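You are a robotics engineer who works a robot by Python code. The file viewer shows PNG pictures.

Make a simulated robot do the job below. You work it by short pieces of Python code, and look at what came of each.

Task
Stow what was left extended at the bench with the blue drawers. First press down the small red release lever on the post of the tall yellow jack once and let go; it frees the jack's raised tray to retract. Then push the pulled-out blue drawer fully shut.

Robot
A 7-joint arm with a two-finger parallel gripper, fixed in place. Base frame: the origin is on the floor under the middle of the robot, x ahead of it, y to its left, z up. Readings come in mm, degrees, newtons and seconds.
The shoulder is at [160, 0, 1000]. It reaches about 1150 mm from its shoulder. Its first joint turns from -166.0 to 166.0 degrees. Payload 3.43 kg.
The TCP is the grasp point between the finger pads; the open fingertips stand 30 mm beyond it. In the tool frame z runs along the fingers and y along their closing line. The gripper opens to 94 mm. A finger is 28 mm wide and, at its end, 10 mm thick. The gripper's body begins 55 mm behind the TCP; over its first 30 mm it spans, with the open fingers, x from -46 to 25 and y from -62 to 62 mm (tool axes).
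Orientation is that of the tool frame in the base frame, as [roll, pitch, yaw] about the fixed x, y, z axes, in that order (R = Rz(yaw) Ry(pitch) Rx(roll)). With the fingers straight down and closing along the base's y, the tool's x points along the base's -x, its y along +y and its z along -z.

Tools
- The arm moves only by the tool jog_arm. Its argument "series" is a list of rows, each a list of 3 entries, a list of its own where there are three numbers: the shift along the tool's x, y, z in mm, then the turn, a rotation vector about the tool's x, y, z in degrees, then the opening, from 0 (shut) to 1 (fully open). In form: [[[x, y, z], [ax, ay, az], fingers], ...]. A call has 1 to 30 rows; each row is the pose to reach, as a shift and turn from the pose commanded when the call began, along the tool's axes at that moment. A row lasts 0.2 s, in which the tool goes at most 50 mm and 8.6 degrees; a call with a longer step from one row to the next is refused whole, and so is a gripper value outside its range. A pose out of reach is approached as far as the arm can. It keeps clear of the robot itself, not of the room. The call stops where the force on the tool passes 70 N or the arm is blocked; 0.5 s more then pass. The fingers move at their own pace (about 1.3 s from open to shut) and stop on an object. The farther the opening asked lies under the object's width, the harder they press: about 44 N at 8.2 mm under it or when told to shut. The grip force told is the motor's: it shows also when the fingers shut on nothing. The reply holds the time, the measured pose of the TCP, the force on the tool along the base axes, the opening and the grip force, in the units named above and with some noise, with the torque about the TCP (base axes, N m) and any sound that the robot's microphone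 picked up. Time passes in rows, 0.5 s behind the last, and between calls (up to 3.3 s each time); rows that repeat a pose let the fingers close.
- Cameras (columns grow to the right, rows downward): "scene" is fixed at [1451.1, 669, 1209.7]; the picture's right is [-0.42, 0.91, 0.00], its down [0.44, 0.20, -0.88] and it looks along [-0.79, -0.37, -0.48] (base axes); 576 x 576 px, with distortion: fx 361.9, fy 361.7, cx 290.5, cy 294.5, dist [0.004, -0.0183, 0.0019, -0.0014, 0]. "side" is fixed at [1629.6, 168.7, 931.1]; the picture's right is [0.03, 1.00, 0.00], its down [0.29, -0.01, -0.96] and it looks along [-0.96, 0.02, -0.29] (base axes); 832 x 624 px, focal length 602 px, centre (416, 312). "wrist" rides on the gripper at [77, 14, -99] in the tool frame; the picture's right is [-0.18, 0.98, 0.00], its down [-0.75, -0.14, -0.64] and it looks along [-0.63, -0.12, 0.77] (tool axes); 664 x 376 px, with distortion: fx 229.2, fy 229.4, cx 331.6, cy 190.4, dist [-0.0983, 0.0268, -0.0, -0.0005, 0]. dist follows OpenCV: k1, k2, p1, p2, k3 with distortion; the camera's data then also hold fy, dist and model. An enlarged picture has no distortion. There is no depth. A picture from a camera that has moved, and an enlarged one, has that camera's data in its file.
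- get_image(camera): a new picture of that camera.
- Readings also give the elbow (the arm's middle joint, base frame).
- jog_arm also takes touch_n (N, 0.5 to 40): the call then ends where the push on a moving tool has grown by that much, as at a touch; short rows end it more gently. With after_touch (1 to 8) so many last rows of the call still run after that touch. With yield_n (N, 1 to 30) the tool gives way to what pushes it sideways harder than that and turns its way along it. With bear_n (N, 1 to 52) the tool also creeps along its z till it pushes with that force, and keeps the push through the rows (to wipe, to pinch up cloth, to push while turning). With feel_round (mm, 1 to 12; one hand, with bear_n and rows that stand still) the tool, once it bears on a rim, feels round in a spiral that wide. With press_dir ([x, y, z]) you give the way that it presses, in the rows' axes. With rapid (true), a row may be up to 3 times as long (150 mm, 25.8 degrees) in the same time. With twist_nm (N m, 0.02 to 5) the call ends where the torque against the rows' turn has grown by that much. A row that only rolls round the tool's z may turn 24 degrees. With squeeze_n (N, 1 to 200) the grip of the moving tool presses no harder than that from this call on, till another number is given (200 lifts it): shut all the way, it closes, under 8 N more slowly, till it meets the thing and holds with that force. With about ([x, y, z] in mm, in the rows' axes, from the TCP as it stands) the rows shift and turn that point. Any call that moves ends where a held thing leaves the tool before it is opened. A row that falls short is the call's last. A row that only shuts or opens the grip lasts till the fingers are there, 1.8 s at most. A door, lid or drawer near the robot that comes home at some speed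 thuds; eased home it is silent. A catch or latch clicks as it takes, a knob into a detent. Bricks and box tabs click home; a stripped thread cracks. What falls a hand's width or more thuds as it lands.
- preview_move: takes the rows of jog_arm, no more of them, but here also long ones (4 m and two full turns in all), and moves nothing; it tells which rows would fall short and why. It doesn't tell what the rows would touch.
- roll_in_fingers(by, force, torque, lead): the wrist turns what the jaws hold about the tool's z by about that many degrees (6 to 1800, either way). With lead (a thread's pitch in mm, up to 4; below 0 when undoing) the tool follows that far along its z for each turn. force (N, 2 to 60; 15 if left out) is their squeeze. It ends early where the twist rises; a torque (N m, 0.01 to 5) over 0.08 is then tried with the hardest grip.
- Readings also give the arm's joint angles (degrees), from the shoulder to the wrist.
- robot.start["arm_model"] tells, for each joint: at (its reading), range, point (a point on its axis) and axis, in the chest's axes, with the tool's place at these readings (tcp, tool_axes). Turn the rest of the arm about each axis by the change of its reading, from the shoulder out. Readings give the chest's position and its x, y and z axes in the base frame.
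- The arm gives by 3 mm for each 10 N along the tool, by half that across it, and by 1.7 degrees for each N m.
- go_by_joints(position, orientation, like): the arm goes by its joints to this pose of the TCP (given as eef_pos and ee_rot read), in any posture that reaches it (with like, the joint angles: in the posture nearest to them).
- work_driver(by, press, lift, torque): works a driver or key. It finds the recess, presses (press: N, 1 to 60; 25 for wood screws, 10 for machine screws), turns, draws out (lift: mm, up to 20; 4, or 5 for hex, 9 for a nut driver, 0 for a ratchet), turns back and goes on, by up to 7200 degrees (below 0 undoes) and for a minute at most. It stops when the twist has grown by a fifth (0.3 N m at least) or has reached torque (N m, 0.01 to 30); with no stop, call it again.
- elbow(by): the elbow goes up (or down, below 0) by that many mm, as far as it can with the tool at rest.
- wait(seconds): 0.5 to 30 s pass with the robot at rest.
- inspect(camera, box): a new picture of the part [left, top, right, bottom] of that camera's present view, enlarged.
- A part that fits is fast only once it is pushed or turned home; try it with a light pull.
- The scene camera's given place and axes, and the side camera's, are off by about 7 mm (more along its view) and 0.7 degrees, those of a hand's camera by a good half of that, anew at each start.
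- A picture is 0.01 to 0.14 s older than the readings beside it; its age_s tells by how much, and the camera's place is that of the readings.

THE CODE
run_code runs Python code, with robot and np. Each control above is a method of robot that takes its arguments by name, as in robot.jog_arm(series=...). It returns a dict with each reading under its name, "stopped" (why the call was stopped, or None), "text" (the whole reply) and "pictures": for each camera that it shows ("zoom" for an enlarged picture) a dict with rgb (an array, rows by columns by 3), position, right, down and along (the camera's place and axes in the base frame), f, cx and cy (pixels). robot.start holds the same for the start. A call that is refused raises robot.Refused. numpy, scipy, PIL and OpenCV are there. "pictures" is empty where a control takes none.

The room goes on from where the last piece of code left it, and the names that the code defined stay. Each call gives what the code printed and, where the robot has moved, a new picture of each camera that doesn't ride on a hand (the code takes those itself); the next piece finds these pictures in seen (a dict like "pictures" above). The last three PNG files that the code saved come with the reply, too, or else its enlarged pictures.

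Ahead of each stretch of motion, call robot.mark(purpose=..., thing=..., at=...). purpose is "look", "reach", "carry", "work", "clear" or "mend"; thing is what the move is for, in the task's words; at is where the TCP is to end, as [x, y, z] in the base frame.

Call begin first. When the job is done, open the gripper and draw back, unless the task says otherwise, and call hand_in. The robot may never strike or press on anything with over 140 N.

Request:
begin()

```text
The code runs in /workdir/runs/start0.
time_s: 0.0
eef_pos: [665.2, 179.8, 793.5]
ee_rot: [180.0, 0.1, -180.0]
wrist_force: [-0.2, 0.0, -0.4]
moment: [-0.03, -0.05, 0.01]
gripper_width: 94.0
grip_force: 0.2
joint angles: [-18.6, 34.4, 1.2, 121.7, -1.6, 24.0, 21.1]
elbow: [457.6, 102.2, 1385.4]
chest position: [160.7, -0.3, 997.2]
chest axes: [[1.0, 0.0, -0.0006], [0.0, 1.0, 0.0], [0.0006, 0.0, 1.0]]
at 0 s; pictures: scene, side
```

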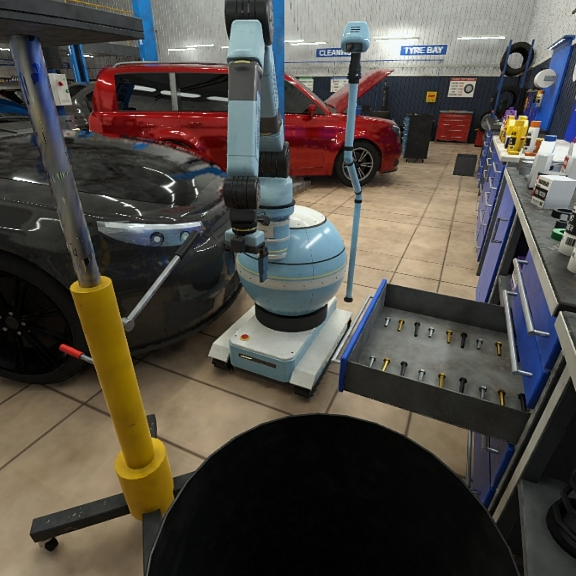

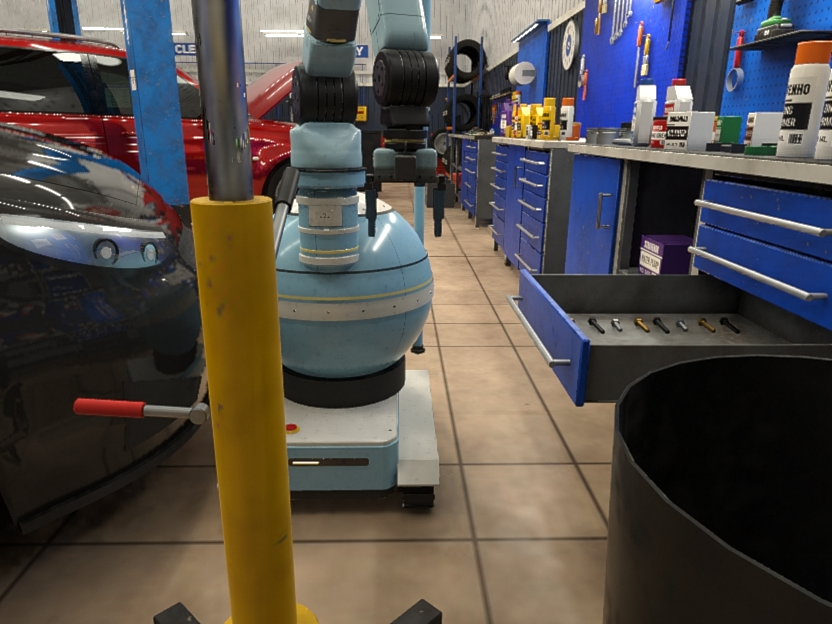

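```python
import pprint
s=robot.start
for k,v in s.items():
    if k not in('pictures',): print(k, v)
for k,p in s['pictures'].items():
    print(k,{a:b for a,b in p.items() if a!='rgb'})
from PIL import Image
w=robot.get_image(camera='wrist')
print({a:b for a,b in w['pictures']['wrist'].items() if a!='rgb'})
Image.fromarray(w['pictures']['wrist']['rgb']).resize((1328,752),Image.LANCZOS).save('w.png')
z1=robot.inspect(camera='side',box=[50,340,250,490])
z2=robot.inspect(camera='scene',box=[40,290,160,410])
for z in (z1,z2): print({a:b for a,b in z['pictures']['zoom'].items() if a!='rgb'}, z['pictures']['zoom']['rgb'].shape)
Image.fromarray(z1['pictures']['zoom']['rgb']).save('z1.png')
Image.fromarray(z2['pictures']['zoom']['rgb']).save('z2.png')
```

```text
stopped None
text time_s: 0.0
eef_pos: [665.2, 179.8, 793.5]
ee_rot: [180.0, 0.1, -180.0]
wrist_force: [-0.2, 0.0, -0.4]
moment: [-0.03, -0.05, 0.01]
gripper_width: 94.0
grip_force: 0.2
joint angles: [-18.6, 34.4, 1.2, 121.7, -1.6, 24.0, 21.1]
elbow: [457.6, 102.2, 1385.4]
chest position: [160.7, -0.3, 997.2]
chest axes: [[1.0, 0.0, -0.0006], [0.0, 1.0, 0.0], [0.0006, 0.0, 1.0]]
time_s 0.0
eef_pos [665.2, 179.8, 793.5]
ee_rot [180.0, 0.1, -180.0]
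wrist_force [-0.2, 0.0, -0.4]
moment [-0.03, -0.05, 0.01]
gripper_width 94.0
grip_force 0.2
joint angles [-18.6, 34.4, 1.2, 121.7, -1.6, 24.0, 21.1]
elbow [457.6, 102.2, 1385.4]
chest position [160.7, -0.3, 997.2]
chest axes [[1.0, 0.0, -0.0006], [0.0, 1.0, 0.0], [0.0006, 0.0, 1.0]]
arm_model {'at': [-18.64, 34.36, 1.17, 121.65, -1.63, 24.01, 21.08], 'range': [[-164.0, 164.0], [-84.0, 118.0], [-147.0, 147.0], [2.0, 147.0], [-164.0, 164.0], [-115.0, 115.0], [-172.0, 172.0]], 'point': [[-0.5, 0.0, -158.4], [-0.6, 0.0, 1.6], [79.2, 26.9, 125.0], [298.7, 101.9, 388.9], [389.4, 135.6, 277.2], [503.7, 179.6, 2.9], [503.7, 179.6, -67.1]], 'axis': [[0.0006, 0.0, -1.0], [-0.3195, 0.9476, -0.0002], [0.5342, 0.1803, 0.8259], [-0.3355, 0.942, 0.0114], [0.3802, 0.1464, -0.9132], [-0.3598, 0.933, -0.0002], [0.0006, 0.0, -1.0]], 'slides': [False, False, False, False, False, False, False], 'tcp': [503.8, 179.6, -202.1], 'tool_axes': [[-1.0, -0.0001, -0.0006], [-0.0001, 1.0, 0.0], [0.0006, 0.0, -1.0]]}
scene {'position': array([1451.1,  669. , 1209.7]), 'right': array([-0.4226,  0.9063,  0.    ]), 'down': array([ 0.4375,  0.204 , -0.8758]), 'along': array([-0.7938, -0.3701, -0.4827]), 'f': 361.9, 'cx': 290.5, 'cy': 294.5, 'fy': 361.7, 'dist': array([ 0.004 , -0.0183,  0.0019, -0.0014,  0.    ]), 'model': 'radial', 'age_s': 0.094}
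wrist {'position': array([586.3, 193. , 894.1]), 'right': array([ 0.1835,  0.983 , -0.    ]), 'down': array([ 0.7545, -0.1408,  0.6411]), 'along': array([ 0.6302, -0.1177, -0.7676]), 'f': 229.2, 'cx': 331.6, 'cy': 190.4, 'fy': 229.4, 'dist': array([-0.0983,  0.0268, -0.    , -0.0005,  0.    ]), 'model': 'radial', 'age_s': 0.034}
side {'position': array([1629.6,  168.7,  931.1]), 'right': array([0.026 , 0.9997, 0.    ]), 'down': array([ 0.2884, -0.0075, -0.9575]), 'along': array([-0.9572,  0.0249, -0.2885]), 'f': 601.5, 'cx': 416.0, 'cy': 312.0, 'age_s': 0.108}
{'position': array([586.3, 193. , 894.1]), 'right': array([ 0.1835,  0.983 , -0.    ]), 'down': array([ 0.7545, -0.1408,  0.6411]), 'along': array([ 0.6302, -0.1177, -0.7676]), 'f': 229.2, 'cx': 331.6, 'cy': 190.4, 'fy': 229.4, 'dist': array([-0.0983,  0.0268, -0.    , -0.0005,  0.    ]), 'model': 'radial', 'age_s': 0.034}
{'position': array([1629.6,  168.7,  931.1]), 'right': array([0.026 , 0.9997, 0.    ]), 'down': array([ 0.2884, -0.0075, -0.9575]), 'along': array([-0.9572,  0.0249, -0.2885]), 'f': 2502.4, 'cx': 1522.6, 'cy': -116.5, 'age_s': 0.108} (624, 832, 3)
{'position': array([1451.1,  669. , 1209.7]), 'right': array([-0.4226,  0.9063,  0.    ]), 'down': array([ 0.4375,  0.204 , -0.8758]), 'along': array([-0.7938, -0.3701, -0.4827]), 'f': 1733.3, 'cx': 1199.2, 'cy': 23.3, 'age_s': 0.094} (576, 576, 3)
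at 0 s; pictures: w.png, z1.png, z2.png
```

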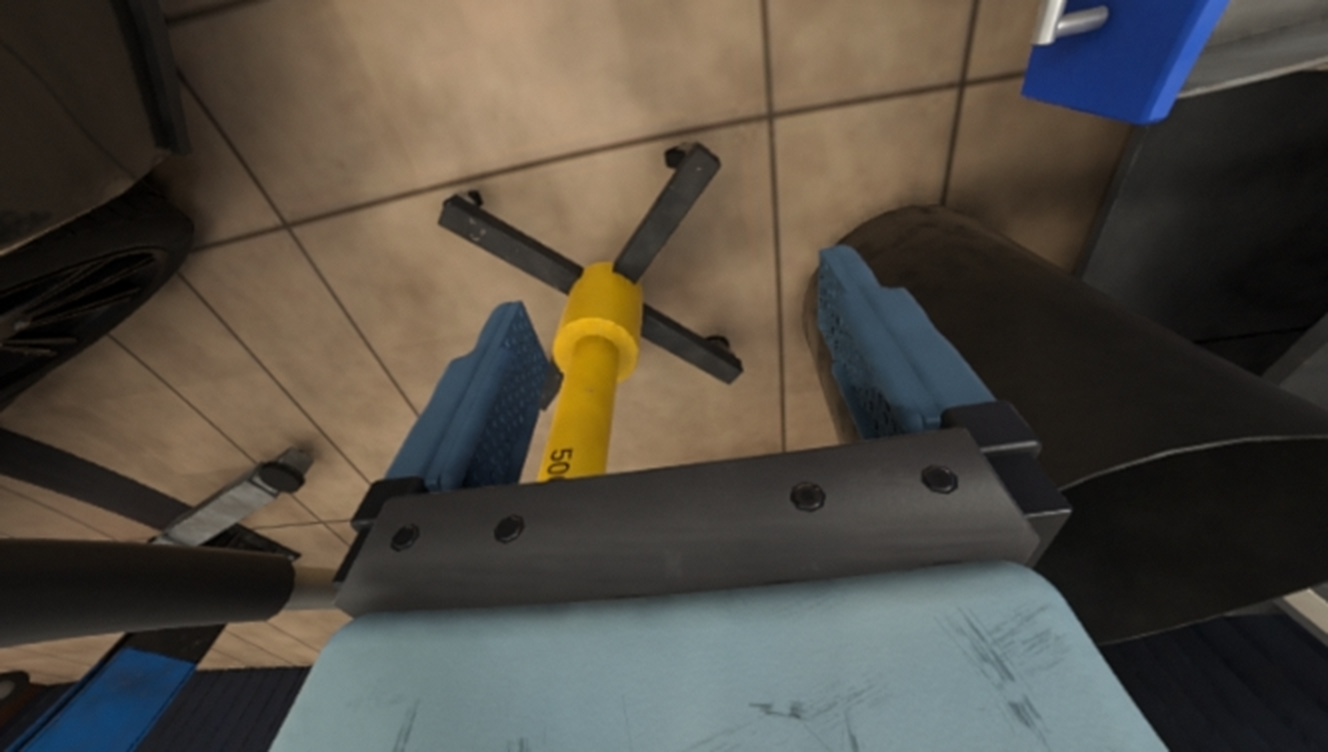

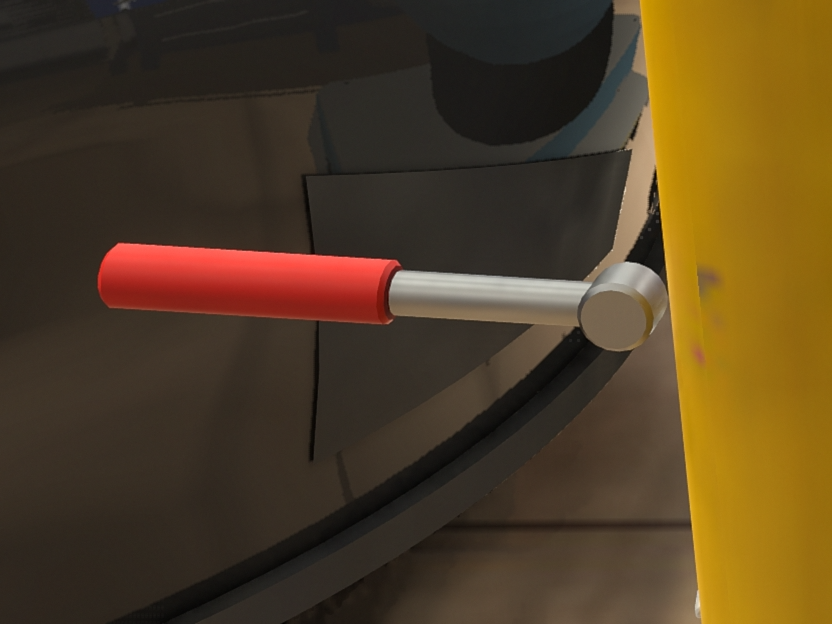

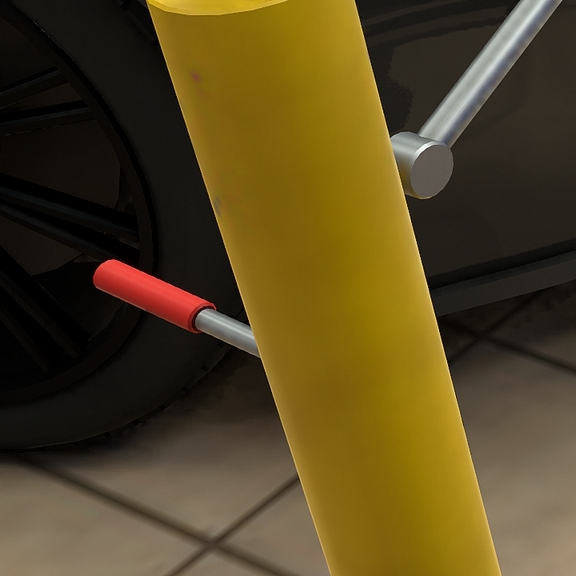

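```python
import cv2
def ray(p,u,v):
    if 'dist' in p and p.get('dist') is not None:
        K=np.array([[p['f'],0,p['cx']],[0,p.get('fy',p['f']),p['cy']],[0,0,1]])
        x,y=cv2.undistortPointsIter(np.array([[[u,v]]],float),K,np.array(p['dist'],float),None,None,(3,100,1e-9))[0,0]
    else:
        x=(u-p['cx'])/p['f']; y=(v-p['cy'])/p['f']
    d=x*np.array(p['right'])+y*np.array(p['down'])+np.array(p['along'])
    return np.array(p['position'],float), d/np.linalg.norm(d)
def tri(*rs):
    A=np.zeros((3,3));b=np.zeros(3)
    for o,d in rs:
        M=np.eye(3)-np.outer(d,d);A+=M;b+=M@o
    x=np.linalg.solve(A,b)
    return x.round(1),[round(float(np.linalg.norm(np.cross(x-o,d))),1) for o,d in rs]
def proj(p,X):
    d=np.array(X,float)-p['position']
    x=d@p['right']/(d@p['along']);y=d@p['down']/(d@p['along'])
    if 'dist' in p:
        k1,k2,p1,p2,k3=p['dist'];r2=x*x+y*y;g=1+k1*r2+k2*r2*r2+k3*r2**3
        x,y=x*g+2*p1*x*y+p2*(r2+2*x*x),y*g+p1*(r2+2*y*y)+2*p2*x*y
    return np.array([p['cx']+p['f']*x,p['cy']+p.get('fy',p['f'])*y])
def hit(r,ax,val):
    o,d=r;return (o+d*(val-o[ax])/d[ax]).round(1)
Z1=z1['pictures']['zoom'];Z2=z2['pictures']['zoom']
SC=s['pictures']['scene'];SD=s['pictures']['side'];W0=w['pictures']['wrist']
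print('red tip',tri(ray(Z1,108,275),ray(Z2,103,274)))
print('red inner',tri(ray(Z1,391,292),ray(Z2,203,319)))
print('post top',tri(ray(SD,231,201),ray(SC,91,285)))
print('pump end',tri(ray(SD,291,170),ray(SC,196,232)))
print('pump grip start',tri(ray(SD,283,205),ray(SC,178,256)))
def zoom(cam,box,name):
    z=robot.inspect(camera=cam,box=box)['pictures']['zoom']
    Image.fromarray(z['rgb']).save(name);return z
Z3=zoom('scene',[0,0,300,300],'z3.png')
Z4=zoom('side',[160,130,400,310],'z4.png')
Z5=zoom('scene',[110,210,240,340],'z5.png')
```

```text
red tip (array([1016.5, -188.7,  639.7]), [1.6, 1.6])
red inner (array([1014.6, -116.2,  632.5]), [2.0, 2.0])
post top (array([ 1.0135e+03, -1.0000e-01,  8.6120e+02]), [2.6, 2.6])
pump end (array([6.631e+02, 8.000e-01, 8.692e+02]), [3.9, 3.9])
pump grip start (array([7.485e+02, 7.000e-01, 8.262e+02]), [2.6, 2.6])
at 0 s; pictures: z3.png, z4.png, z5.png
```

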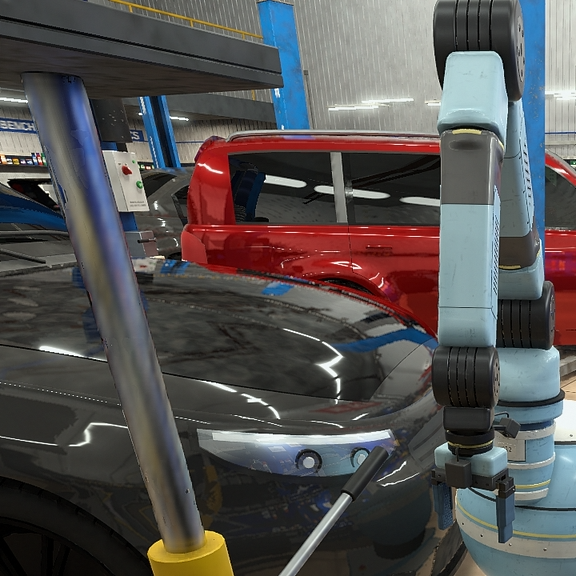

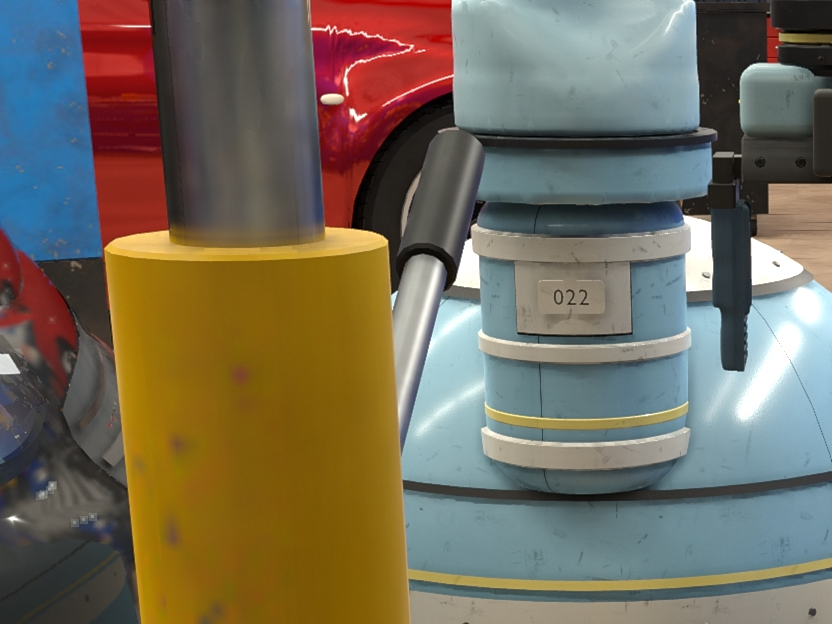

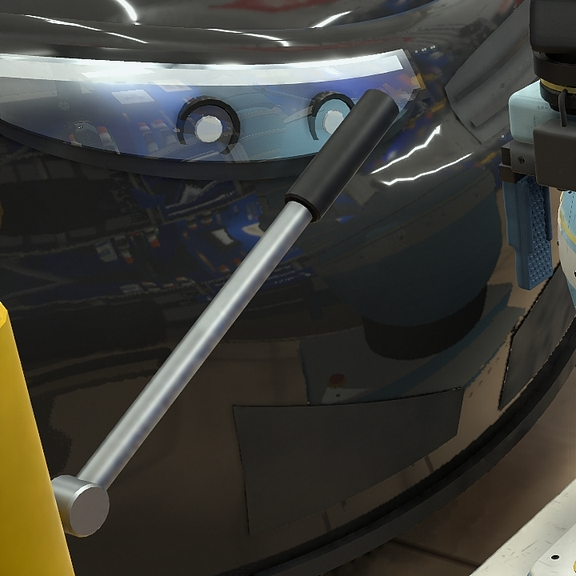

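```python
Z6=zoom('scene',[320,240,560,480],'z6.png')
Z7=zoom('side',[480,250,720,430],'z7.png')
Z8=zoom('scene',[310,270,440,400],'z8.png')
```

```text
at 0 s; pictures: z6.png, z7.png, z8.png
```

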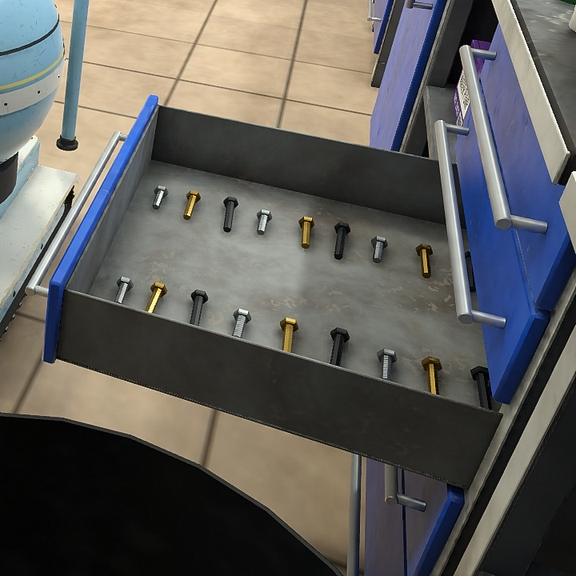

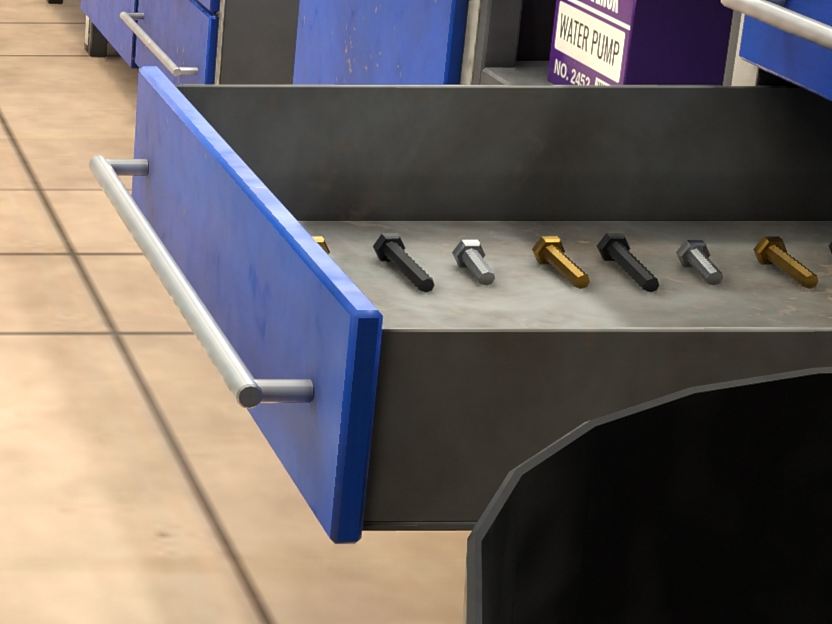

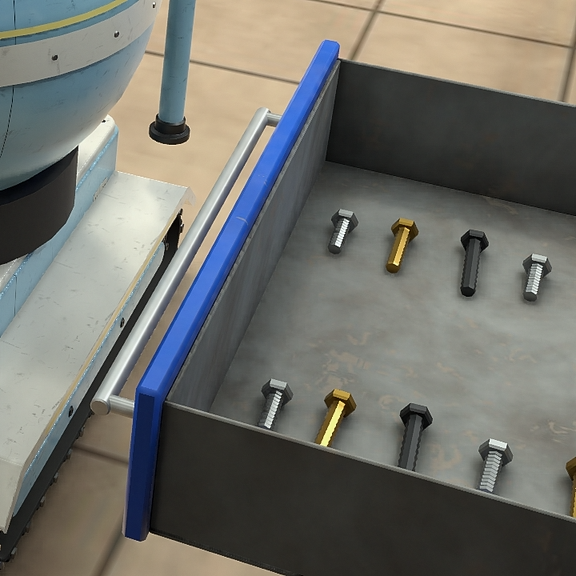

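```python
np.set_printoptions(suppress=True,precision=2)
print('handle near end',tri(ray(Z7,249,396),ray(Z8,100,406)))
print('handle far end',tri(ray(Z7,97,162),ray(Z8,264,113)))
print('front top near',tri(ray(Z7,368,315),ray(Z8,149,392)))
print('front top far',tri(ray(Z7,149,68),ray(Z8,330,42)))
print('front bottom near',tri(ray(Z7,346,542),ray(Z8,135,539)))
print('front bottom near w/ wrist',tri(ray(Z7,346,542),ray(Z8,135,539),ray(W0,1150/2,121/2)))
print('front bottom near w/ wrist b',tri(ray(Z7,346,542),ray(Z8,135,539),ray(W0,1025/2,95/2)))
print('front top near w/ wrist',tri(ray(Z7,368,315),ray(Z8,149,392),ray(W0,1153/2,121/2)))
print('handle near w/ wrist',tri(ray(Z7,249,396),ray(Z8,100,406),ray(W0,1043/2,42/2)))
print('upper handle1 near',tri(ray(SD,808,297),ray(Z6,465,318)))
print('upper handle1 far',tri(ray(SD,691,249),ray(Z6,440,124)))
print('upper handle2 far',tri(ray(SD,698,202),ray(Z6,465,50)))
print('pump end',tri(ray(Z4,457,135),ray(Z5,381,98)))
print('pump grip',tri(ray(Z4,427,265),ray(Z5,302,209)))
print('pump pivot',hit(ray(Z5,80,505),1,0))
print('lever pivot',hit(ray(Z1,623,306),0,1014))
print('ram top',hit(ray(Z3,52,76),1,0),hit(ray(Z3,52,76),0,1014))
for uv in [(282,85),(280,47),(0,86),(0,30)]:
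    print(uv,[hit(ray(Z3,*uv),2,zz) for zz in (1305,1315)])
print('TCP proj', proj(SD,s['eef_pos']),proj(SC,s['eef_pos']))
for yy in (-52,52):
    X=np.array(s['eef_pos'])+[0,yy,-30]
    print(proj(Z4,X),proj(Z5,X),proj(Z3,X))
Z9=zoom('side',[340,100,480,260],'z9.png')
Z10=zoom('scene',[200,180,310,290],'z10.png')
Z11=zoom('scene',[0,0,160,120],'z11.png')
for yy in (-52,52):
    X=np.array(s['eef_pos'])+[0,yy,-30]
    print(proj(Z9,X),proj(Z10,X))
```

```text
handle near end (array([657.6, 432.2, 539.6]), [1.7, 1.7])
handle far end (array([226.5, 430.7, 542.4]), [3.2, 3.2])
front top near (array([701.2, 474.8, 597.8]), [1.8, 1.8])
front top far (array([186.6, 471.8, 600.9]), [2.7, 2.7])
front bottom near (array([700.5, 474.1, 478.8]), [2.1, 2.1])
front bottom near w/ wrist (array([713.8, 493.3, 510.4]), [34.1, 19.3, 51.1])
front bottom near w/ wrist b (array([687.1, 476.9, 471.7]), [2.3, 7.4, 5.7])
front top near w/ wrist (array([687. , 477.8, 592.3]), [1.9, 7.9, 6.4])
handle near w/ wrist (array([642.7, 435.1, 533.6]), [1.4, 8.4, 7.5])
upper handle1 near (array([658.3, 864.5, 658.1]), [2.3, 2.3])
upper handle1 far (array([232.1, 861.6, 660.1]), [1.8, 1.8])
upper handle2 far (array([236.4, 861.6, 770.9]), [2.3, 2.3])
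pump end (array([665.1,   2.7, 870.5]), [4.3, 4.3])
pump grip (array([749. ,   1.2, 823.8]), [3.0, 3.0])
pump pivot [950.6   0.  722.2]
lever pivot [1014.   -56.5  629.2]
ram top [1007.3    0.  1296.8] [1014.    10.1 1295.5]
(282, 85) [array([ 834.5,   84.4, 1305. ]), array([ 769.7,   23. , 1315. ])]
(280, 47) [array([ 980.5,  226.7, 1305. ]), array([ 931.1,  180.3, 1315. ])]
(0, 86) [array([ 947.5, -174.3, 1305. ]), array([ 894.6, -262.8, 1315. ])]
(0, 30) [array([1101.6,  103.2, 1305. ]), array([1064.9,   43.8, 1315. ])]
TCP proj [407.27 220.53] [250.46 266.06]
[745.76 378.74] [554.24 277.19] [453.73 524.72]
[968.95 377.74] [695.58 307.36] [513.01 537.37]
[279.94 543.12] [184.98 483.94]
[531.03 541.99] [351.86 519.56]
at 0 s; pictures: z9.png, z10.png, z11.png
```

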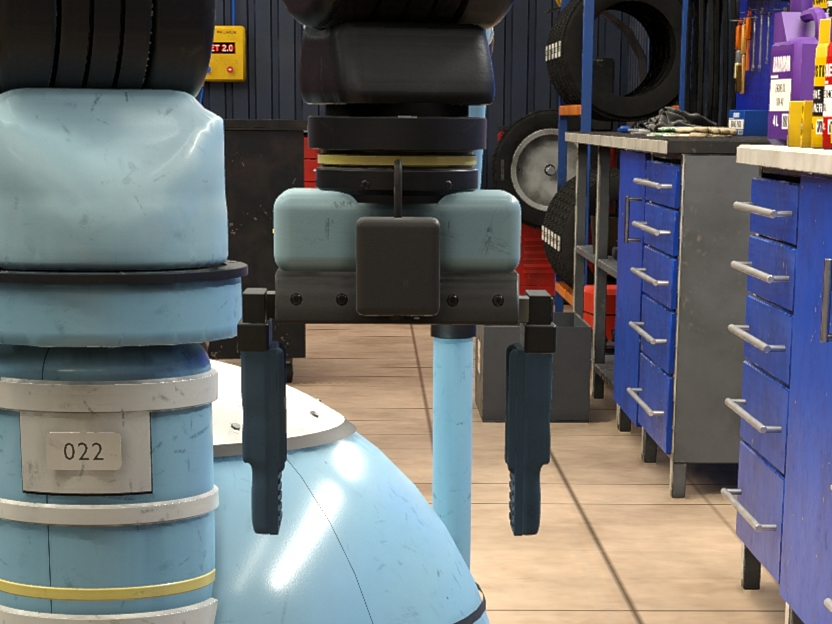

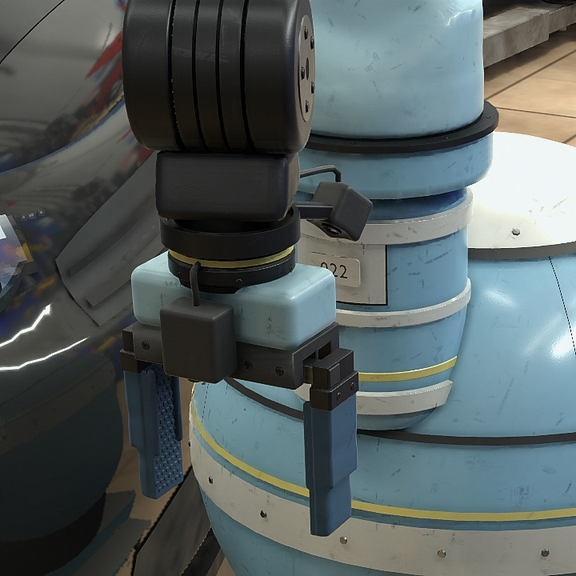

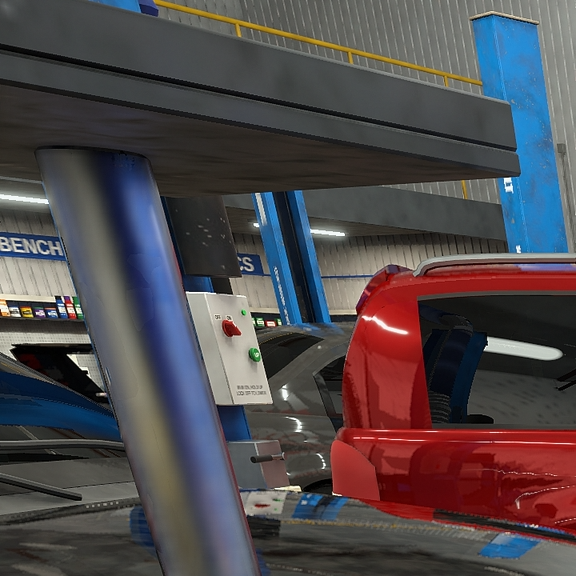

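```python
Z12=zoom('wrist',[200,50,400,210],'z12.png')
Z13=zoom('wrist',[484,0,664,102],'z13.png')
Z14=zoom('scene',[10,376,210,576],'z14.png')
for z in (Z12,Z13,Z14): print(z['rgb'].shape,z['f'],z['cx'],z['cy'])
```

```text
(377, 664, 3) 509.0 408.0 331.7
(377, 664, 3) 749.3 -519.2 681.9
(576, 576, 3) 1017.4 801.3 -228.2
at 0 s; pictures: z12.png, z13.png, z14.png
```

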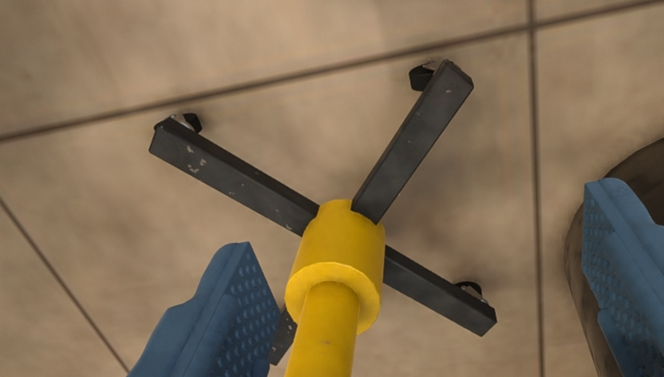

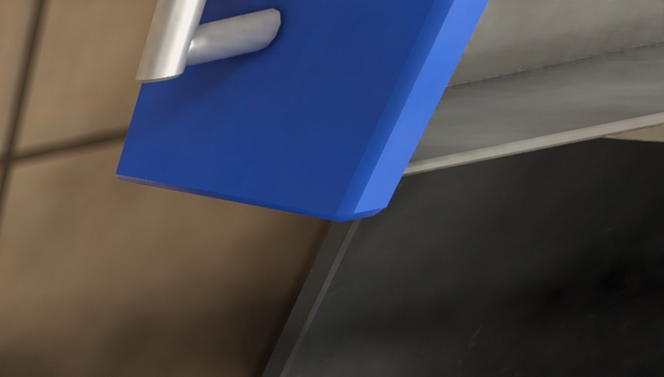

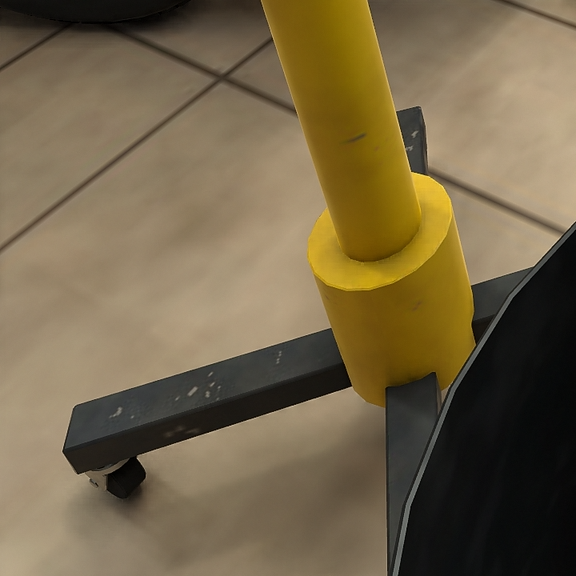

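```python
Z15=zoom('side',[130,444,490,624],'z15.png')
Z16=zoom('side',[660,130,832,350],'z16.png')
Z17=zoom('scene',[456,220,576,420],'z17.png')
for z in (Z15,Z16,Z17): print(z['rgb'].shape,z['f'],z['cx'],z['cy'])
```

```text
(624, 832, 3) 1390.2 661.0 -97.1
(624, 832, 3) 1706.2 -347.9 516.2
(576, 576, 3) 1033.0 -306.8 215.9
at 0 s; pictures: z15.png, z16.png, z17.png
```

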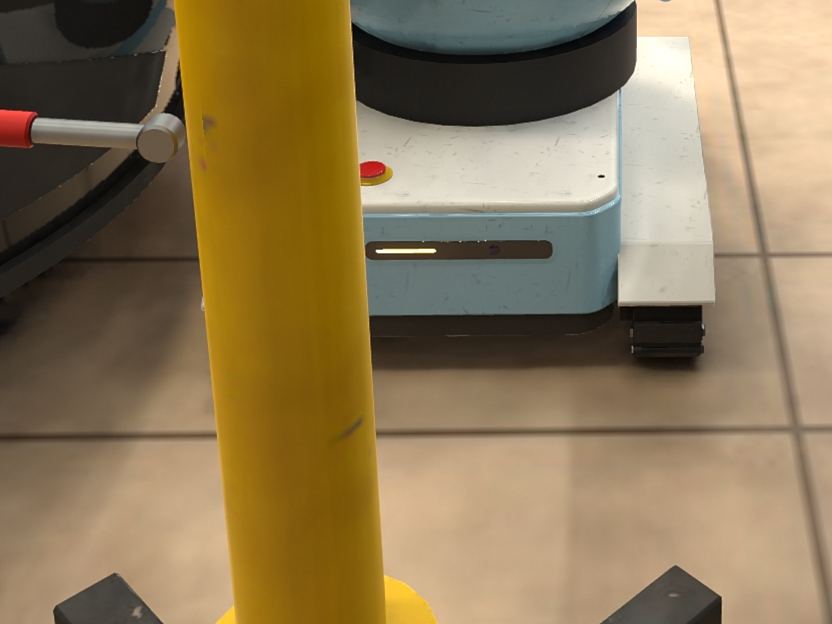

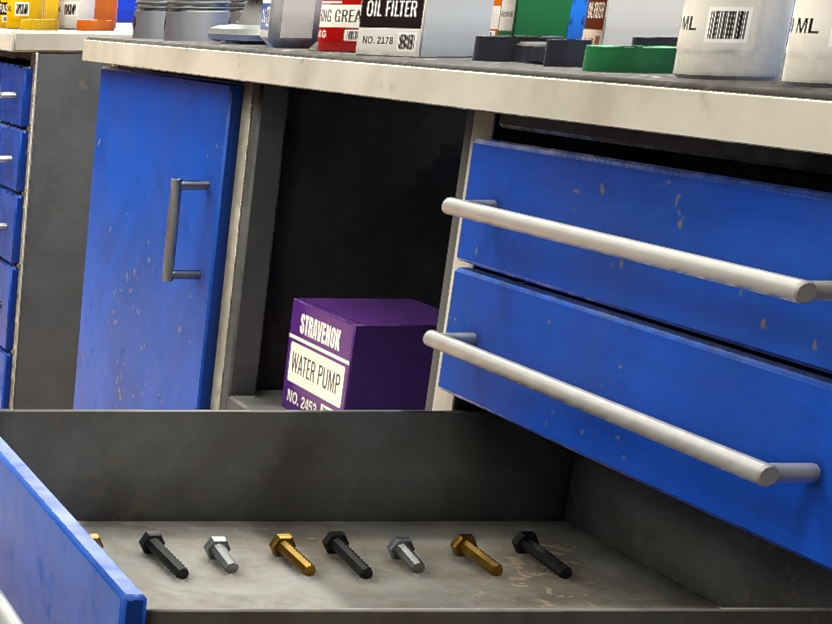

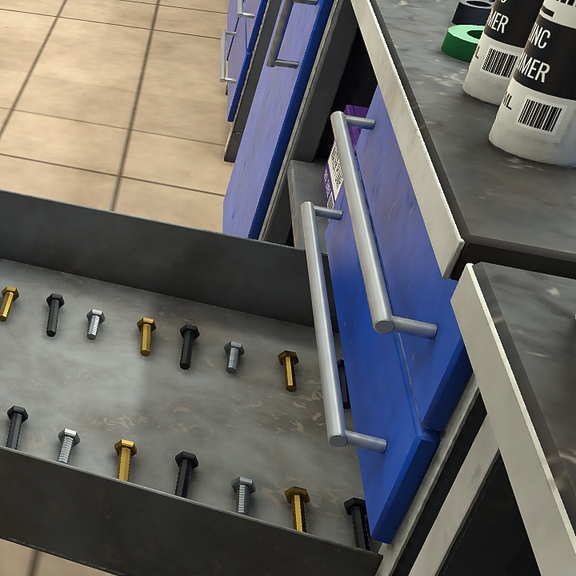

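```python
from scipy.optimize import least_squares
from scipy.spatial.transform import Rotation as Rot
def corr(p,c):
    q=dict(p);Rr=Rot.from_rotvec(np.radians(c[3:])).as_matrix()
    A=np.array([p['right'],p['down'],p['along']]).T
    B=A@Rr
    q['position']=np.array(p['position'])+A@c[:3]
    q['right'],q['down'],q['along']=B.T
    return q
S,C,Wc=0,1,2
obs={
'fl':[(S,Z9,267,533),(C,Z10,163,491)],
'fr':[(S,Z9,525,533),(C,Z10,331,528)],
'redtip':[(S,Z1,108,275),(C,Z2,103,274)],
'redin':[(S,Z1,391,292),(C,Z2,203,319)],
'hnear':[(S,Z7,249,396),(C,Z8,100,406),(Wc,Z13,160,77)],
'hfar':[(S,Z7,98,164),(C,Z8,264,114)],
'hpost':[(S,Z7,308,391),(Wc,Z13,272,27)],
'ftn':[(S,Z7,368,315),(C,Z8,149,392),(Wc,Z13,366,213)],
'ftf':[(S,Z7,149,68),(C,Z8,330,42)],
'fbn':[(S,Z7,346,542),(C,Z8,135,539)],
'u1n':[(S,Z16,768,476),(C,Z17,337,440)],
'u1f':[(S,Z16,431,338),(C,Z17,307,206)],
'u2n':[(S,Z16,806,292),(C,Z17,383,326)],
'u2f':[(S,Z16,450,206),(C,Z17,338,116)],
'pumpend':[(S,Z4,459,147),(C,Z5,381,100)],
'pumpgrip':[(S,Z4,427,270),(C,Z5,302,209)],
'legA1':[(S,Z15,116,573),(C,Z14,421,107),(Wc,Z12,163,125)],
'legA2':[(S,Z15,55,606),(Wc,Z12,149,151)],
'legB1':[(S,Z15,676,566),(Wc,Z12,447,63)],
'legB2':[(S,Z15,721,597),(Wc,Z12,473,86)],
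'tile1':[(S,Z15,797,428),(Wc,Z12,532,26)],
'scratch':[(S,Z15,350,431),(C,Z14,355,139)],
}
names=list(obs)
tcp=np.array([664.8,179.6,794.3])
known={'fl':tcp+[0,-53,-30],'fr':tcp+[0,53,-30]}
X0=np.array([tri(*[ray(p,u,v) for _,p,u,v in obs[n]])[0] for n in names])
sig=np.array([[5,5,8,.5,.5,.5],[5,5,8,.5,.5,.5],[3,3,4,.3,.3,.3]])
def res(x):
    c=x[:18].reshape(3,6);X=x[18:].reshape(-1,3);r=list((c/sig).ravel())
    P=dict(zip(names,X))
    for n,Xi in P.items():
        for k,p,u,v in obs[n]:
            r+=list((proj(corr(p,c[k]),Xi)-[u,v])/(2.0 if 'pump' not in n else 5))
        if n in known: r+=list((Xi-known[n])/1.0)
    r.append(P['tile1'][2]/2)
    for a,b in (('hnear','hfar'),('u1n','u1f'),('u2n','u2f'),('ftn','ftf'),('legA1','legB1'),('legA2','legB2')):
        r.append((P[a][2]-P[b][2])/1.0)
    for a,b in (('u1n','u2n'),('u1f','u2f'),('ftn','fbn')):
        r+=list((P[a][:2]-P[b][:2])/1.5)
    return np.array(r)
sol=least_squares(res,np.r_[np.zeros(18),X0.ravel()],loss='soft_l1')
cc=sol.x[:18].reshape(3,6);P=dict(zip(names,sol.x[18:].reshape(-1,3)))
print(cc,np.abs(sol.fun).max())
for n in names: print(n,P[n])
cs=lambda p:corr(p,cc[0]); ck=lambda p:corr(p,cc[1]); cw=lambda p:corr(p,cc[2])
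print('post top',tri(ray(cs(Z4),246,243),ray(ck(Z3),186,548)))
print('lever pivot',hit(ray(cs(Z1),623,306),0,P['redin'][0]))
rt=hit(ray(ck(Z11),92,153),1,2);print('ram top',rt)
for uv in [(519,176),(0,105),(165,197),(300,191),(0,180),(40,182),(260,140)]:
    print(uv,hit(ray(ck(Z11),*uv),2,rt[2]))
for uv in [(20,532),(100,492),(170,455),(203,410)]:
    print('car lower edge',[hit(ray(cs(SD),*uv),2,zz) for zz in (150,200)])
for uv in [(135,355),(200,330),(235,300),(40,382)]:
    print('car lower edge sc',[hit(ray(ck(SC),*uv),2,zz) for zz in (0,150,200)])
```

```text
[[  1.49   2.06  -6.71  -0.14   0.17  -0.32]
 [  3.74  -3.61 -14.35   0.06   0.54  -0.24]
 [ -1.48  -0.29  -4.08   0.26  -0.47  -0.01]] 106.30094390818955
fl [664.76 126.18 763.84]
fr [664.92 232.95 763.98]
redtip [1005.07 -196.54  628.31]
redin [1003.79 -121.59  621.93]
hnear [636.08 443.57 528.02]
hfar [185.75 444.26 527.97]
hpost [627.93 478.01 528.05]
ftn [681.45 486.92 588.45]
ftf [140.95 486.38 588.62]
fbn [681.5  487.04 466.48]
u1n [638.52 889.75 651.84]
u1f [186.63 890.93 651.7 ]
u2n [638.64 889.87 766.2 ]
u2f [186.64 891.15 766.04]
pumpend [642.57  -1.01 863.37]
pumpgrip [729.97  -2.4  817.71]
legA1 [ 752.87 -219.69  123.58]
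legA2 [ 785.27 -254.05  124.93]
legB1 [752.15 210.47 123.33]
legB2 [786.65 242.99 124.89]
tile1 [709.09 308.01 212.6 ]
scratch [1026.38   29.14  461.55]
post top (array([1006.3,   -2.1,  858.9]), [1.3, 1.3])
lever pivot [1003.8  -59.   617.3]
ram top [1006.7    2.  1305.7]
(519, 176) [ 879.1  133.2 1305.7]
(0, 105) [1094.7   88.5 1305.7]
(165, 197) [ 886.4 -124.8 1305.7]
(300, 191) [ 877.4  -25.8 1305.7]
(0, 180) [ 965.8 -139.  1305.7]
(40, 182) [ 953.1 -126.7 1305.7]
(260, 140) [1003.2  109.  1305.7]
car lower edge [array([ 585.4, -594.3,  150. ]), array([ 652.7, -545.3,  200. ])]
car lower edge [array([ 447.5, -500. ,  150. ]), array([ 523.7, -457.1,  200. ])]
car lower edge [array([ 289.4, -402. ,  150. ]), array([ 375.7, -365.4,  200. ])]
car lower edge [array([  38.3, -398. ,  150. ]), array([ 140.6, -361.6,  200. ])]
car lower edge sc [array([ 402.4, -708. ,    0. ]), array([ 532.3, -537.7,  150. ]), array([ 575.7, -480.9,  200. ])]
car lower edge sc [array([  64.3, -540.1,    0. ]), array([ 235.8, -390.4,  150. ]), array([ 293. , -340.6,  200. ])]
car lower edge sc [array([-328.9, -546.6,    0. ]), array([-109. , -396.2,  150. ]), array([ -35.7, -346. ,  200. ])]
car lower edge sc [array([ 752.3, -964.9,    0. ]), array([ 839.2, -763. ,  150. ]), array([ 868.2, -695.7,  200. ])]
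at 0 s; pictures: none, as the robot has not moved
```

```python
obs.pop('tile1');names=list(obs)
X0=np.array([tri(*[ray(p,u,v) for _,p,u,v in obs[n]])[0] for n in names])
def res(x):
    c=x[:18].reshape(3,6);X=x[18:].reshape(-1,3);r=list((c/sig).ravel())
    P=dict(zip(names,X))
    for n,Xi in P.items():
        for k,p,u,v in obs[n]:
            r+=list((proj(corr(p,c[k]),Xi)-[u,v])/(2.0 if 'pump' not in n else 5))
        if n in known: r+=list((Xi-known[n])/1.0)
    for a,b in (('hnear','hfar'),('u1n','u1f'),('u2n','u2f'),('ftn','ftf'),('legA1','legB1'),('legA2','legB2')):
        r.append((P[a][2]-P[b][2])/1.0)
    for a,b in (('u1n','u2n'),('u1f','u2f'),('ftn','fbn')):
        r+=list((P[a][:2]-P[b][:2])/1.5)
    return np.array(r)
sol=least_squares(res,np.r_[np.zeros(18),X0.ravel()],loss='soft_l1')
cc=sol.x[:18].reshape(3,6);P=dict(zip(names,sol.x[18:].reshape(-1,3)))
print(cc,np.abs(sol.fun).max())
for n in names: print(n,P[n])
print('post top',tri(ray(cs(Z4),246,243),ray(ck(Z3),186,548)))
print('lever pivot',hit(ray(cs(Z1),623,306),0,P['redin'][0]))
rt=hit(ray(ck(Z11),92,153),1,0);print('ram top',rt)
for uv in [(519,176),(0,105),(165,197),(300,191),(0,180),(40,182)]:
    print(uv,hit(ray(ck(Z11),*uv),2,rt[2]))
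print('tiles',hit(ray(cs(Z15),797,428),2,0),hit(ray(cw(Z12),532,26),2,0))
print('red dia', 63/Z1['f']*((P['redin']-Z1['position'])@Z1['along']))
print('handle dia', 24/Z7['f']*((P['hnear']-Z7['position'])@Z7['along']))
print('headlight', tri(ray(cs(SD),109,251),ray(ck(Z5),208,129)), tri(ray(cs(SD),150,253),ray(ck(Z5),335,121)))
```

```text
[[ 1.1   0.71  4.65 -0.1   0.2  -0.42]
 [ 3.57 -4.72 -2.24  0.04  0.46 -0.3 ]
 [-0.99  0.23 -1.83 -0.01 -0.29  0.01]] 1.7531976323096359
fl [664.78 126.59 764.06]
fr [665.02 232.57 764.35]
redtip [1002.25 -191.04  630.18]
redin [1000.77 -117.19  623.89]
hnear [638.61 440.64 532.86]
hfar [194.66 441.05 532.88]
hpost [630.54 474.52 532.9 ]
ftn [682.95 483.48 592.42]
ftf [150.45 482.47 592.68]
fbn [682.87 483.66 471.93]
u1n [640.84 880.35 655.74]
u1f [196.25 880.88 655.68]
u2n [640.92 880.42 768.41]
u2f [196.26 881.06 768.31]
pumpend [643.75   1.22 862.48]
pumpgrip [729.99  -0.08 817.34]
legA1 [ 756.25 -211.39  135.44]
legA2 [ 788.56 -245.05  136.87]
legB1 [755.06 211.41 135.21]
legB2 [789.   243.37 136.85]
scratch [1022.88   31.84  465.81]
post top (array([1002.5,    0. ,  857.8]), [1.3, 1.3])
lever pivot [1000.8  -55.4  619.5]
ram top [1000.3    0.  1300.1]
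(519, 176) [ 872.9  130.1 1300.1]
(0, 105) [1087.5   86.  1300.1]
(165, 197) [ 879.9 -127.6 1300.1]
(300, 191) [ 871.   -28.7 1300.1]
(0, 180) [ 959.1 -141.6 1300.1]
(40, 182) [ 946.4 -129.3 1300.1]
tiles [420.3 350.    0. ] [757.4 348.5   0. ]
red dia 17.205808351992644
handle dia 12.317551240945113
headlight (array([ 372.9, -433.9,  682.6]), [0.8, 0.8]) (array([ 224.3, -410.9,  647.5]), [0.7, 0.7])
at 0 s; pictures: none, as the robot has not moved
```

```python
am=s['arm_model'];CH=np.array(s['chest position']);CA=np.array(s['chest axes']).T
def fk(q):
    T=np.eye(4);pts=[];axs=[]
    for i in range(7):
        p=np.array(am['point'][i]);a=np.array(am['axis'][i]);a=a/np.linalg.norm(a)
        pts.append(T[:3,:3]@p+T[:3,3]);axs.append(T[:3,:3]@a)
        Ri=Rot.from_rotvec(a*np.radians(q[i]-am['at'][i])).as_matrix()
        Ti=np.eye(4);Ti[:3,:3]=Ri;Ti[:3,3]=p-Ri@p;T=T@Ti
    t=T[:3,:3]@np.array(am['tcp'])+T[:3,3];Rm=T[:3,:3]@np.array(am['tool_axes']).T
    return CH+CA@t,CA@Rm,np.array([CH+CA@p for p in pts]),np.array([CA@a for a in axs])
def ik(p,Rm,q0,w3=0.05):
    def f(q):
        t,Rq,_,_=fk(q)
        return np.r_[t-p,np.degrees(Rot.from_matrix(Rq@Rm.T).as_rotvec())*5,(q-q0)*0.02,q[2]*w3]
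    return least_squares(f,q0).x
R0=np.diag([-1.,1,-1])
def ori(tilt,yaw): return Rot.from_euler('z',yaw,degrees=True).as_matrix()@Rot.from_euler('y',-tilt,degrees=True).as_matrix()@R0
def seg(a,b,n): return [a+(b-a)*t for t in np.linspace(0,1,n)]
def spheres(q):
    t,Rm,pts,axs=fk(q);S_=[]
    S_+=[('upper',p,70) for p in seg(pts[1],pts[3],12)]
    S_+=[('fore',p,62) for p in seg(pts[3],pts[5],14)]
    S_+=[('wrist',pts[5],72)]+[('wrist',p,50) for p in seg(pts[5],t-Rm[:,2]*110,4)]
    for y in (-35,0,35):
        for z in (-80,-100): S_.append(('body',t+Rm@[-8,y,z],42))
    S_.append(('cam',t+Rm@[80,14,-105],32))
    for z in (-40,-10,15): S_.append(('fing',t+Rm@[0,0,z],22))
    return S_
def dseg(p,a,b):
    a=np.array(a,float);b=np.array(b,float);t=np.clip((p-a)@(b-a)/((b-a)@(b-a)),0,1);return np.linalg.norm(p-a-t*(b-a))
def dbox(p,lo,hi): return np.linalg.norm(np.maximum(0,np.maximum(np.array(lo)-p,p-np.array(hi))))
OB={'pump':lambda p:dseg(p,[940,0,710],[640,0,865])-16,
    'post':lambda p:dseg(p,[1000,0,100],[1000,0,1300])-41,
    'tray':lambda p:dbox(p,[868,-132,858],[1132,132,1350]),
    'car':lambda p:dbox(p,[-600,-2000,100],[700,-380,800]),
    'bench':lambda p:dbox(p,[-600,872,620],[1500,1500,1200])}
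def clear(q,extra={}):
    Sx=spheres(q);out={}
    for k,f in {**OB,**extra}.items():
        d=[(f(p)-r,n) for n,p,r in Sx];m=min(d);out[k]=(int(m[0]),m[1])
    return out
from scipy.interpolate import PchipInterpolator,CubicSpline
def path(wps,n):
    wps=np.array(wps,float);d=np.r_[0,np.cumsum(np.linalg.norm(np.diff(wps[:,:3],axis=0),axis=1))]
    sp=CubicSpline(d,wps[:,:3],bc_type='natural');so=PchipInterpolator(d,wps[:,3:])
    v=np.minimum(1,np.minimum((np.arange(n)+.7)/3.5,(n-np.arange(n)-.3)/4.5));u=np.cumsum(v)/v.sum()*d[-1]
    return [(sp(x),ori(*so(x)[:2]),float(np.clip(so(x)[2],0,1))) for x in u]
def rows(pl,p0,Rc):
    out=[[list(map(float,Rc.T@(p-p0))),list(map(float,np.degrees(Rot.from_matrix(Rc.T@Rm).as_rotvec()))),g] for p,Rm,g in pl]
    pp=[(p0,Rc,0)]+pl
    print('max step',max(np.linalg.norm(a[0]-b[0]) for a,b in zip(pp,pp[1:])),max(np.degrees(Rot.from_matrix(a[1].T@b[1]).magnitude()) for a,b in zip(pp,pp[1:])))
    return out
def check(pl,q,extra={}):
    for p,Rm,g in pl:
        q=ik(p,Rm,np.array(q,float));print(p.round(),round(g,2),q.round(),clear(q,extra))
    return q
pc=np.array([664.8,179.6,794.]);Rc=R0.copy()
wp1=[[*pc,0,0,1],[705,115,925,15,0,.7],[755,-20,975,35,-4,.25],[825,-160,895,55,-6,0],[935,-175,755,68,-3,0],[995,-165,690,70,0,0]]
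pl1=path(wp1,22);r1=rows(pl1,pc,Rc)
q1=check(pl1,s['joint angles'])
print(fk(q1)[2])
print(robot.preview_move(series=r1)['text'])
```

```text
max step 42.51625356654242 5.772483439938339
[667. 177. 802.] 0.99 [-19.  34.   0. 122.  -1.  24.  20.] {'pump': (87, 'body'), 'post': (266, 'wrist'), 'tray': (136, 'wrist'), 'car': (358, 'upper'), 'bench': (617, 'body')}
[672. 171. 821.] 0.96 [-19.  31.  -0. 122.  -2.  24.  20.] {'pump': (86, 'body'), 'post': (264, 'wrist'), 'tray': (136, 'wrist'), 'car': (358, 'upper'), 'bench': (624, 'body')}
[680. 160. 850.] 0.9 [-18.  28.  -0. 123.  -3.  24.  21.] {'pump': (88, 'body'), 'post': (260, 'body'), 'tray': (137, 'wrist'), 'car': (358, 'upper'), 'bench': (634, 'body')}
[690. 144. 886.] 0.82 [-17.  24.  -1. 123.  -6.  24.  21.] {'pump': (97, 'body'), 'post': (249, 'body'), 'tray': (139, 'wrist'), 'car': (358, 'upper'), 'bench': (651, 'body')}
[702. 122. 917.] 0.73 [-14.  21.  -1. 124.  -8.  23.  21.] {'pump': (99, 'fing'), 'post': (238, 'body'), 'tray': (135, 'body'), 'car': (358, 'upper'), 'bench': (672, 'body')}
[714.  94. 943.] 0.62 [-11.  18.  -1. 124. -10.  20.  20.] {'pump': (93, 'fing'), 'post': (226, 'body'), 'tray': (127, 'fing'), 'car': (358, 'upper'), 'bench': (701, 'body')}
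[727.  59. 962.] 0.49 [ -8.  16.  -1. 125. -13.  15.  20.] {'pump': (92, 'fing'), 'post': (210, 'fing'), 'tray': (112, 'fing'), 'car': (358, 'upper'), 'bench': (734, 'body')}
[741.  21. 973.] 0.36 [ -4.  15.  -1. 126. -16.  10.  21.] {'pump': (97, 'fing'), 'post': (189, 'fing'), 'tray': (97, 'fing'), 'car': (358, 'upper'), 'bench': (771, 'body')}
[755. -19. 975.] 0.25 [ -1.  16.  -2. 127. -19.   3.  21.] {'pump': (102, 'cam'), 'post': (174, 'fing'), 'tray': (82, 'fing'), 'car': (358, 'upper'), 'bench': (801, 'upper')}
[769. -58. 968.] 0.17 [  3.  17.  -3. 127. -18.  -5.  17.] {'pump': (88, 'cam'), 'post': (166, 'fing'), 'tray': (67, 'fing'), 'car': (331, 'body'), 'bench': (802, 'upper')}
[783. -95. 953.] 0.1 [  8.  21.  -2. 127. -16. -13.  13.] {'pump': (79, 'cam'), 'post': (164, 'fing'), 'tray': (52, 'fing'), 'car': (292, 'body'), 'bench': (802, 'upper')}
[ 800. -128.  932.] 0.04 [ 12.  25.  -1. 127. -16. -22.  11.] {'pump': (80, 'cam'), 'post': (165, 'fing'), 'tray': (35, 'fing'), 'car': (253, 'body'), 'bench': (802, 'upper')}
[ 818. -153.  905.] 0.0 [ 15.  30.  -1. 125. -16. -29.   9.] {'pump': (89, 'cam'), 'post': (166, 'fing'), 'tray': (22, 'fing'), 'car': (218, 'body'), 'bench': (802, 'upper')}
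[ 839. -170.  876.] 0.0 [ 16.  35.  -0. 123. -16. -36.   7.] {'pump': (97, 'cam'), 'post': (163, 'fing'), 'tray': (20, 'fing'), 'car': (190, 'body'), 'bench': (802, 'upper')}
[ 862. -178.  844.] 0.0 [ 17.  41.  -0. 119. -15. -42.   6.] {'pump': (96, 'wrist'), 'post': (155, 'fing'), 'tray': (26, 'fing'), 'car': (173, 'body'), 'bench': (802, 'upper')}
[ 888. -180.  812.] 0.0 [ 17.  47.  -0. 115. -15. -47.   5.] {'pump': (88, 'wrist'), 'post': (143, 'body'), 'tray': (4, 'body'), 'car': (165, 'wrist'), 'bench': (802, 'upper')}
[ 914. -178.  779.] 0.0 [ 16.  52.   0. 111. -15. -50.   5.] {'pump': (81, 'wrist'), 'post': (123, 'body'), 'tray': (3, 'body'), 'car': (152, 'wrist'), 'bench': (802, 'upper')}
[ 941. -174.  748.] 0.0 [ 16.  57.   0. 106. -15. -52.   5.] {'pump': (77, 'wrist'), 'post': (103, 'body'), 'tray': (25, 'body'), 'car': (150, 'wrist'), 'bench': (802, 'upper')}
[ 964. -170.  723.] 0.0 [ 15.  61.   0. 101. -16. -52.   5.] {'pump': (75, 'body'), 'post': (87, 'body'), 'tray': (46, 'wrist'), 'car': (155, 'wrist'), 'bench': (802, 'upper')}
[ 980. -168.  705.] 0.0 [ 15.  64.   0.  97. -17. -52.   6.] {'pump': (73, 'body'), 'post': (77, 'body'), 'tray': (46, 'wrist'), 'car': (160, 'wrist'), 'bench': (802, 'upper')}
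[ 991. -166.  695.] 0.0 [ 15.  65.   0.  95. -17. -51.   6.] {'pump': (72, 'body'), 'post': (70, 'body'), 'tray': (43, 'fore'), 'car': (164, 'wrist'), 'bench': (802, 'upper')}
[ 995. -165.  690.] 0.0 [ 14.  66.   0.  94. -18. -51.   6.] {'pump': (72, 'body'), 'post': (68, 'body'), 'tray': (41, 'fore'), 'car': (166, 'wrist'), 'bench': (802, 'upper')}
[[ 160.1    -0.3   838.8 ]
 [ 160.1    -0.3   998.8 ]
 [ 292.4   -34.35 1059.27]
 [ 618.05 -118.03 1161.23]
 [ 703.59 -139.86 1042.71]
 [ 802.37 -165.01  760.13]
 [ 868.13 -165.    736.15]]
every row is in reach
at 0 s; pictures: scene, side
```

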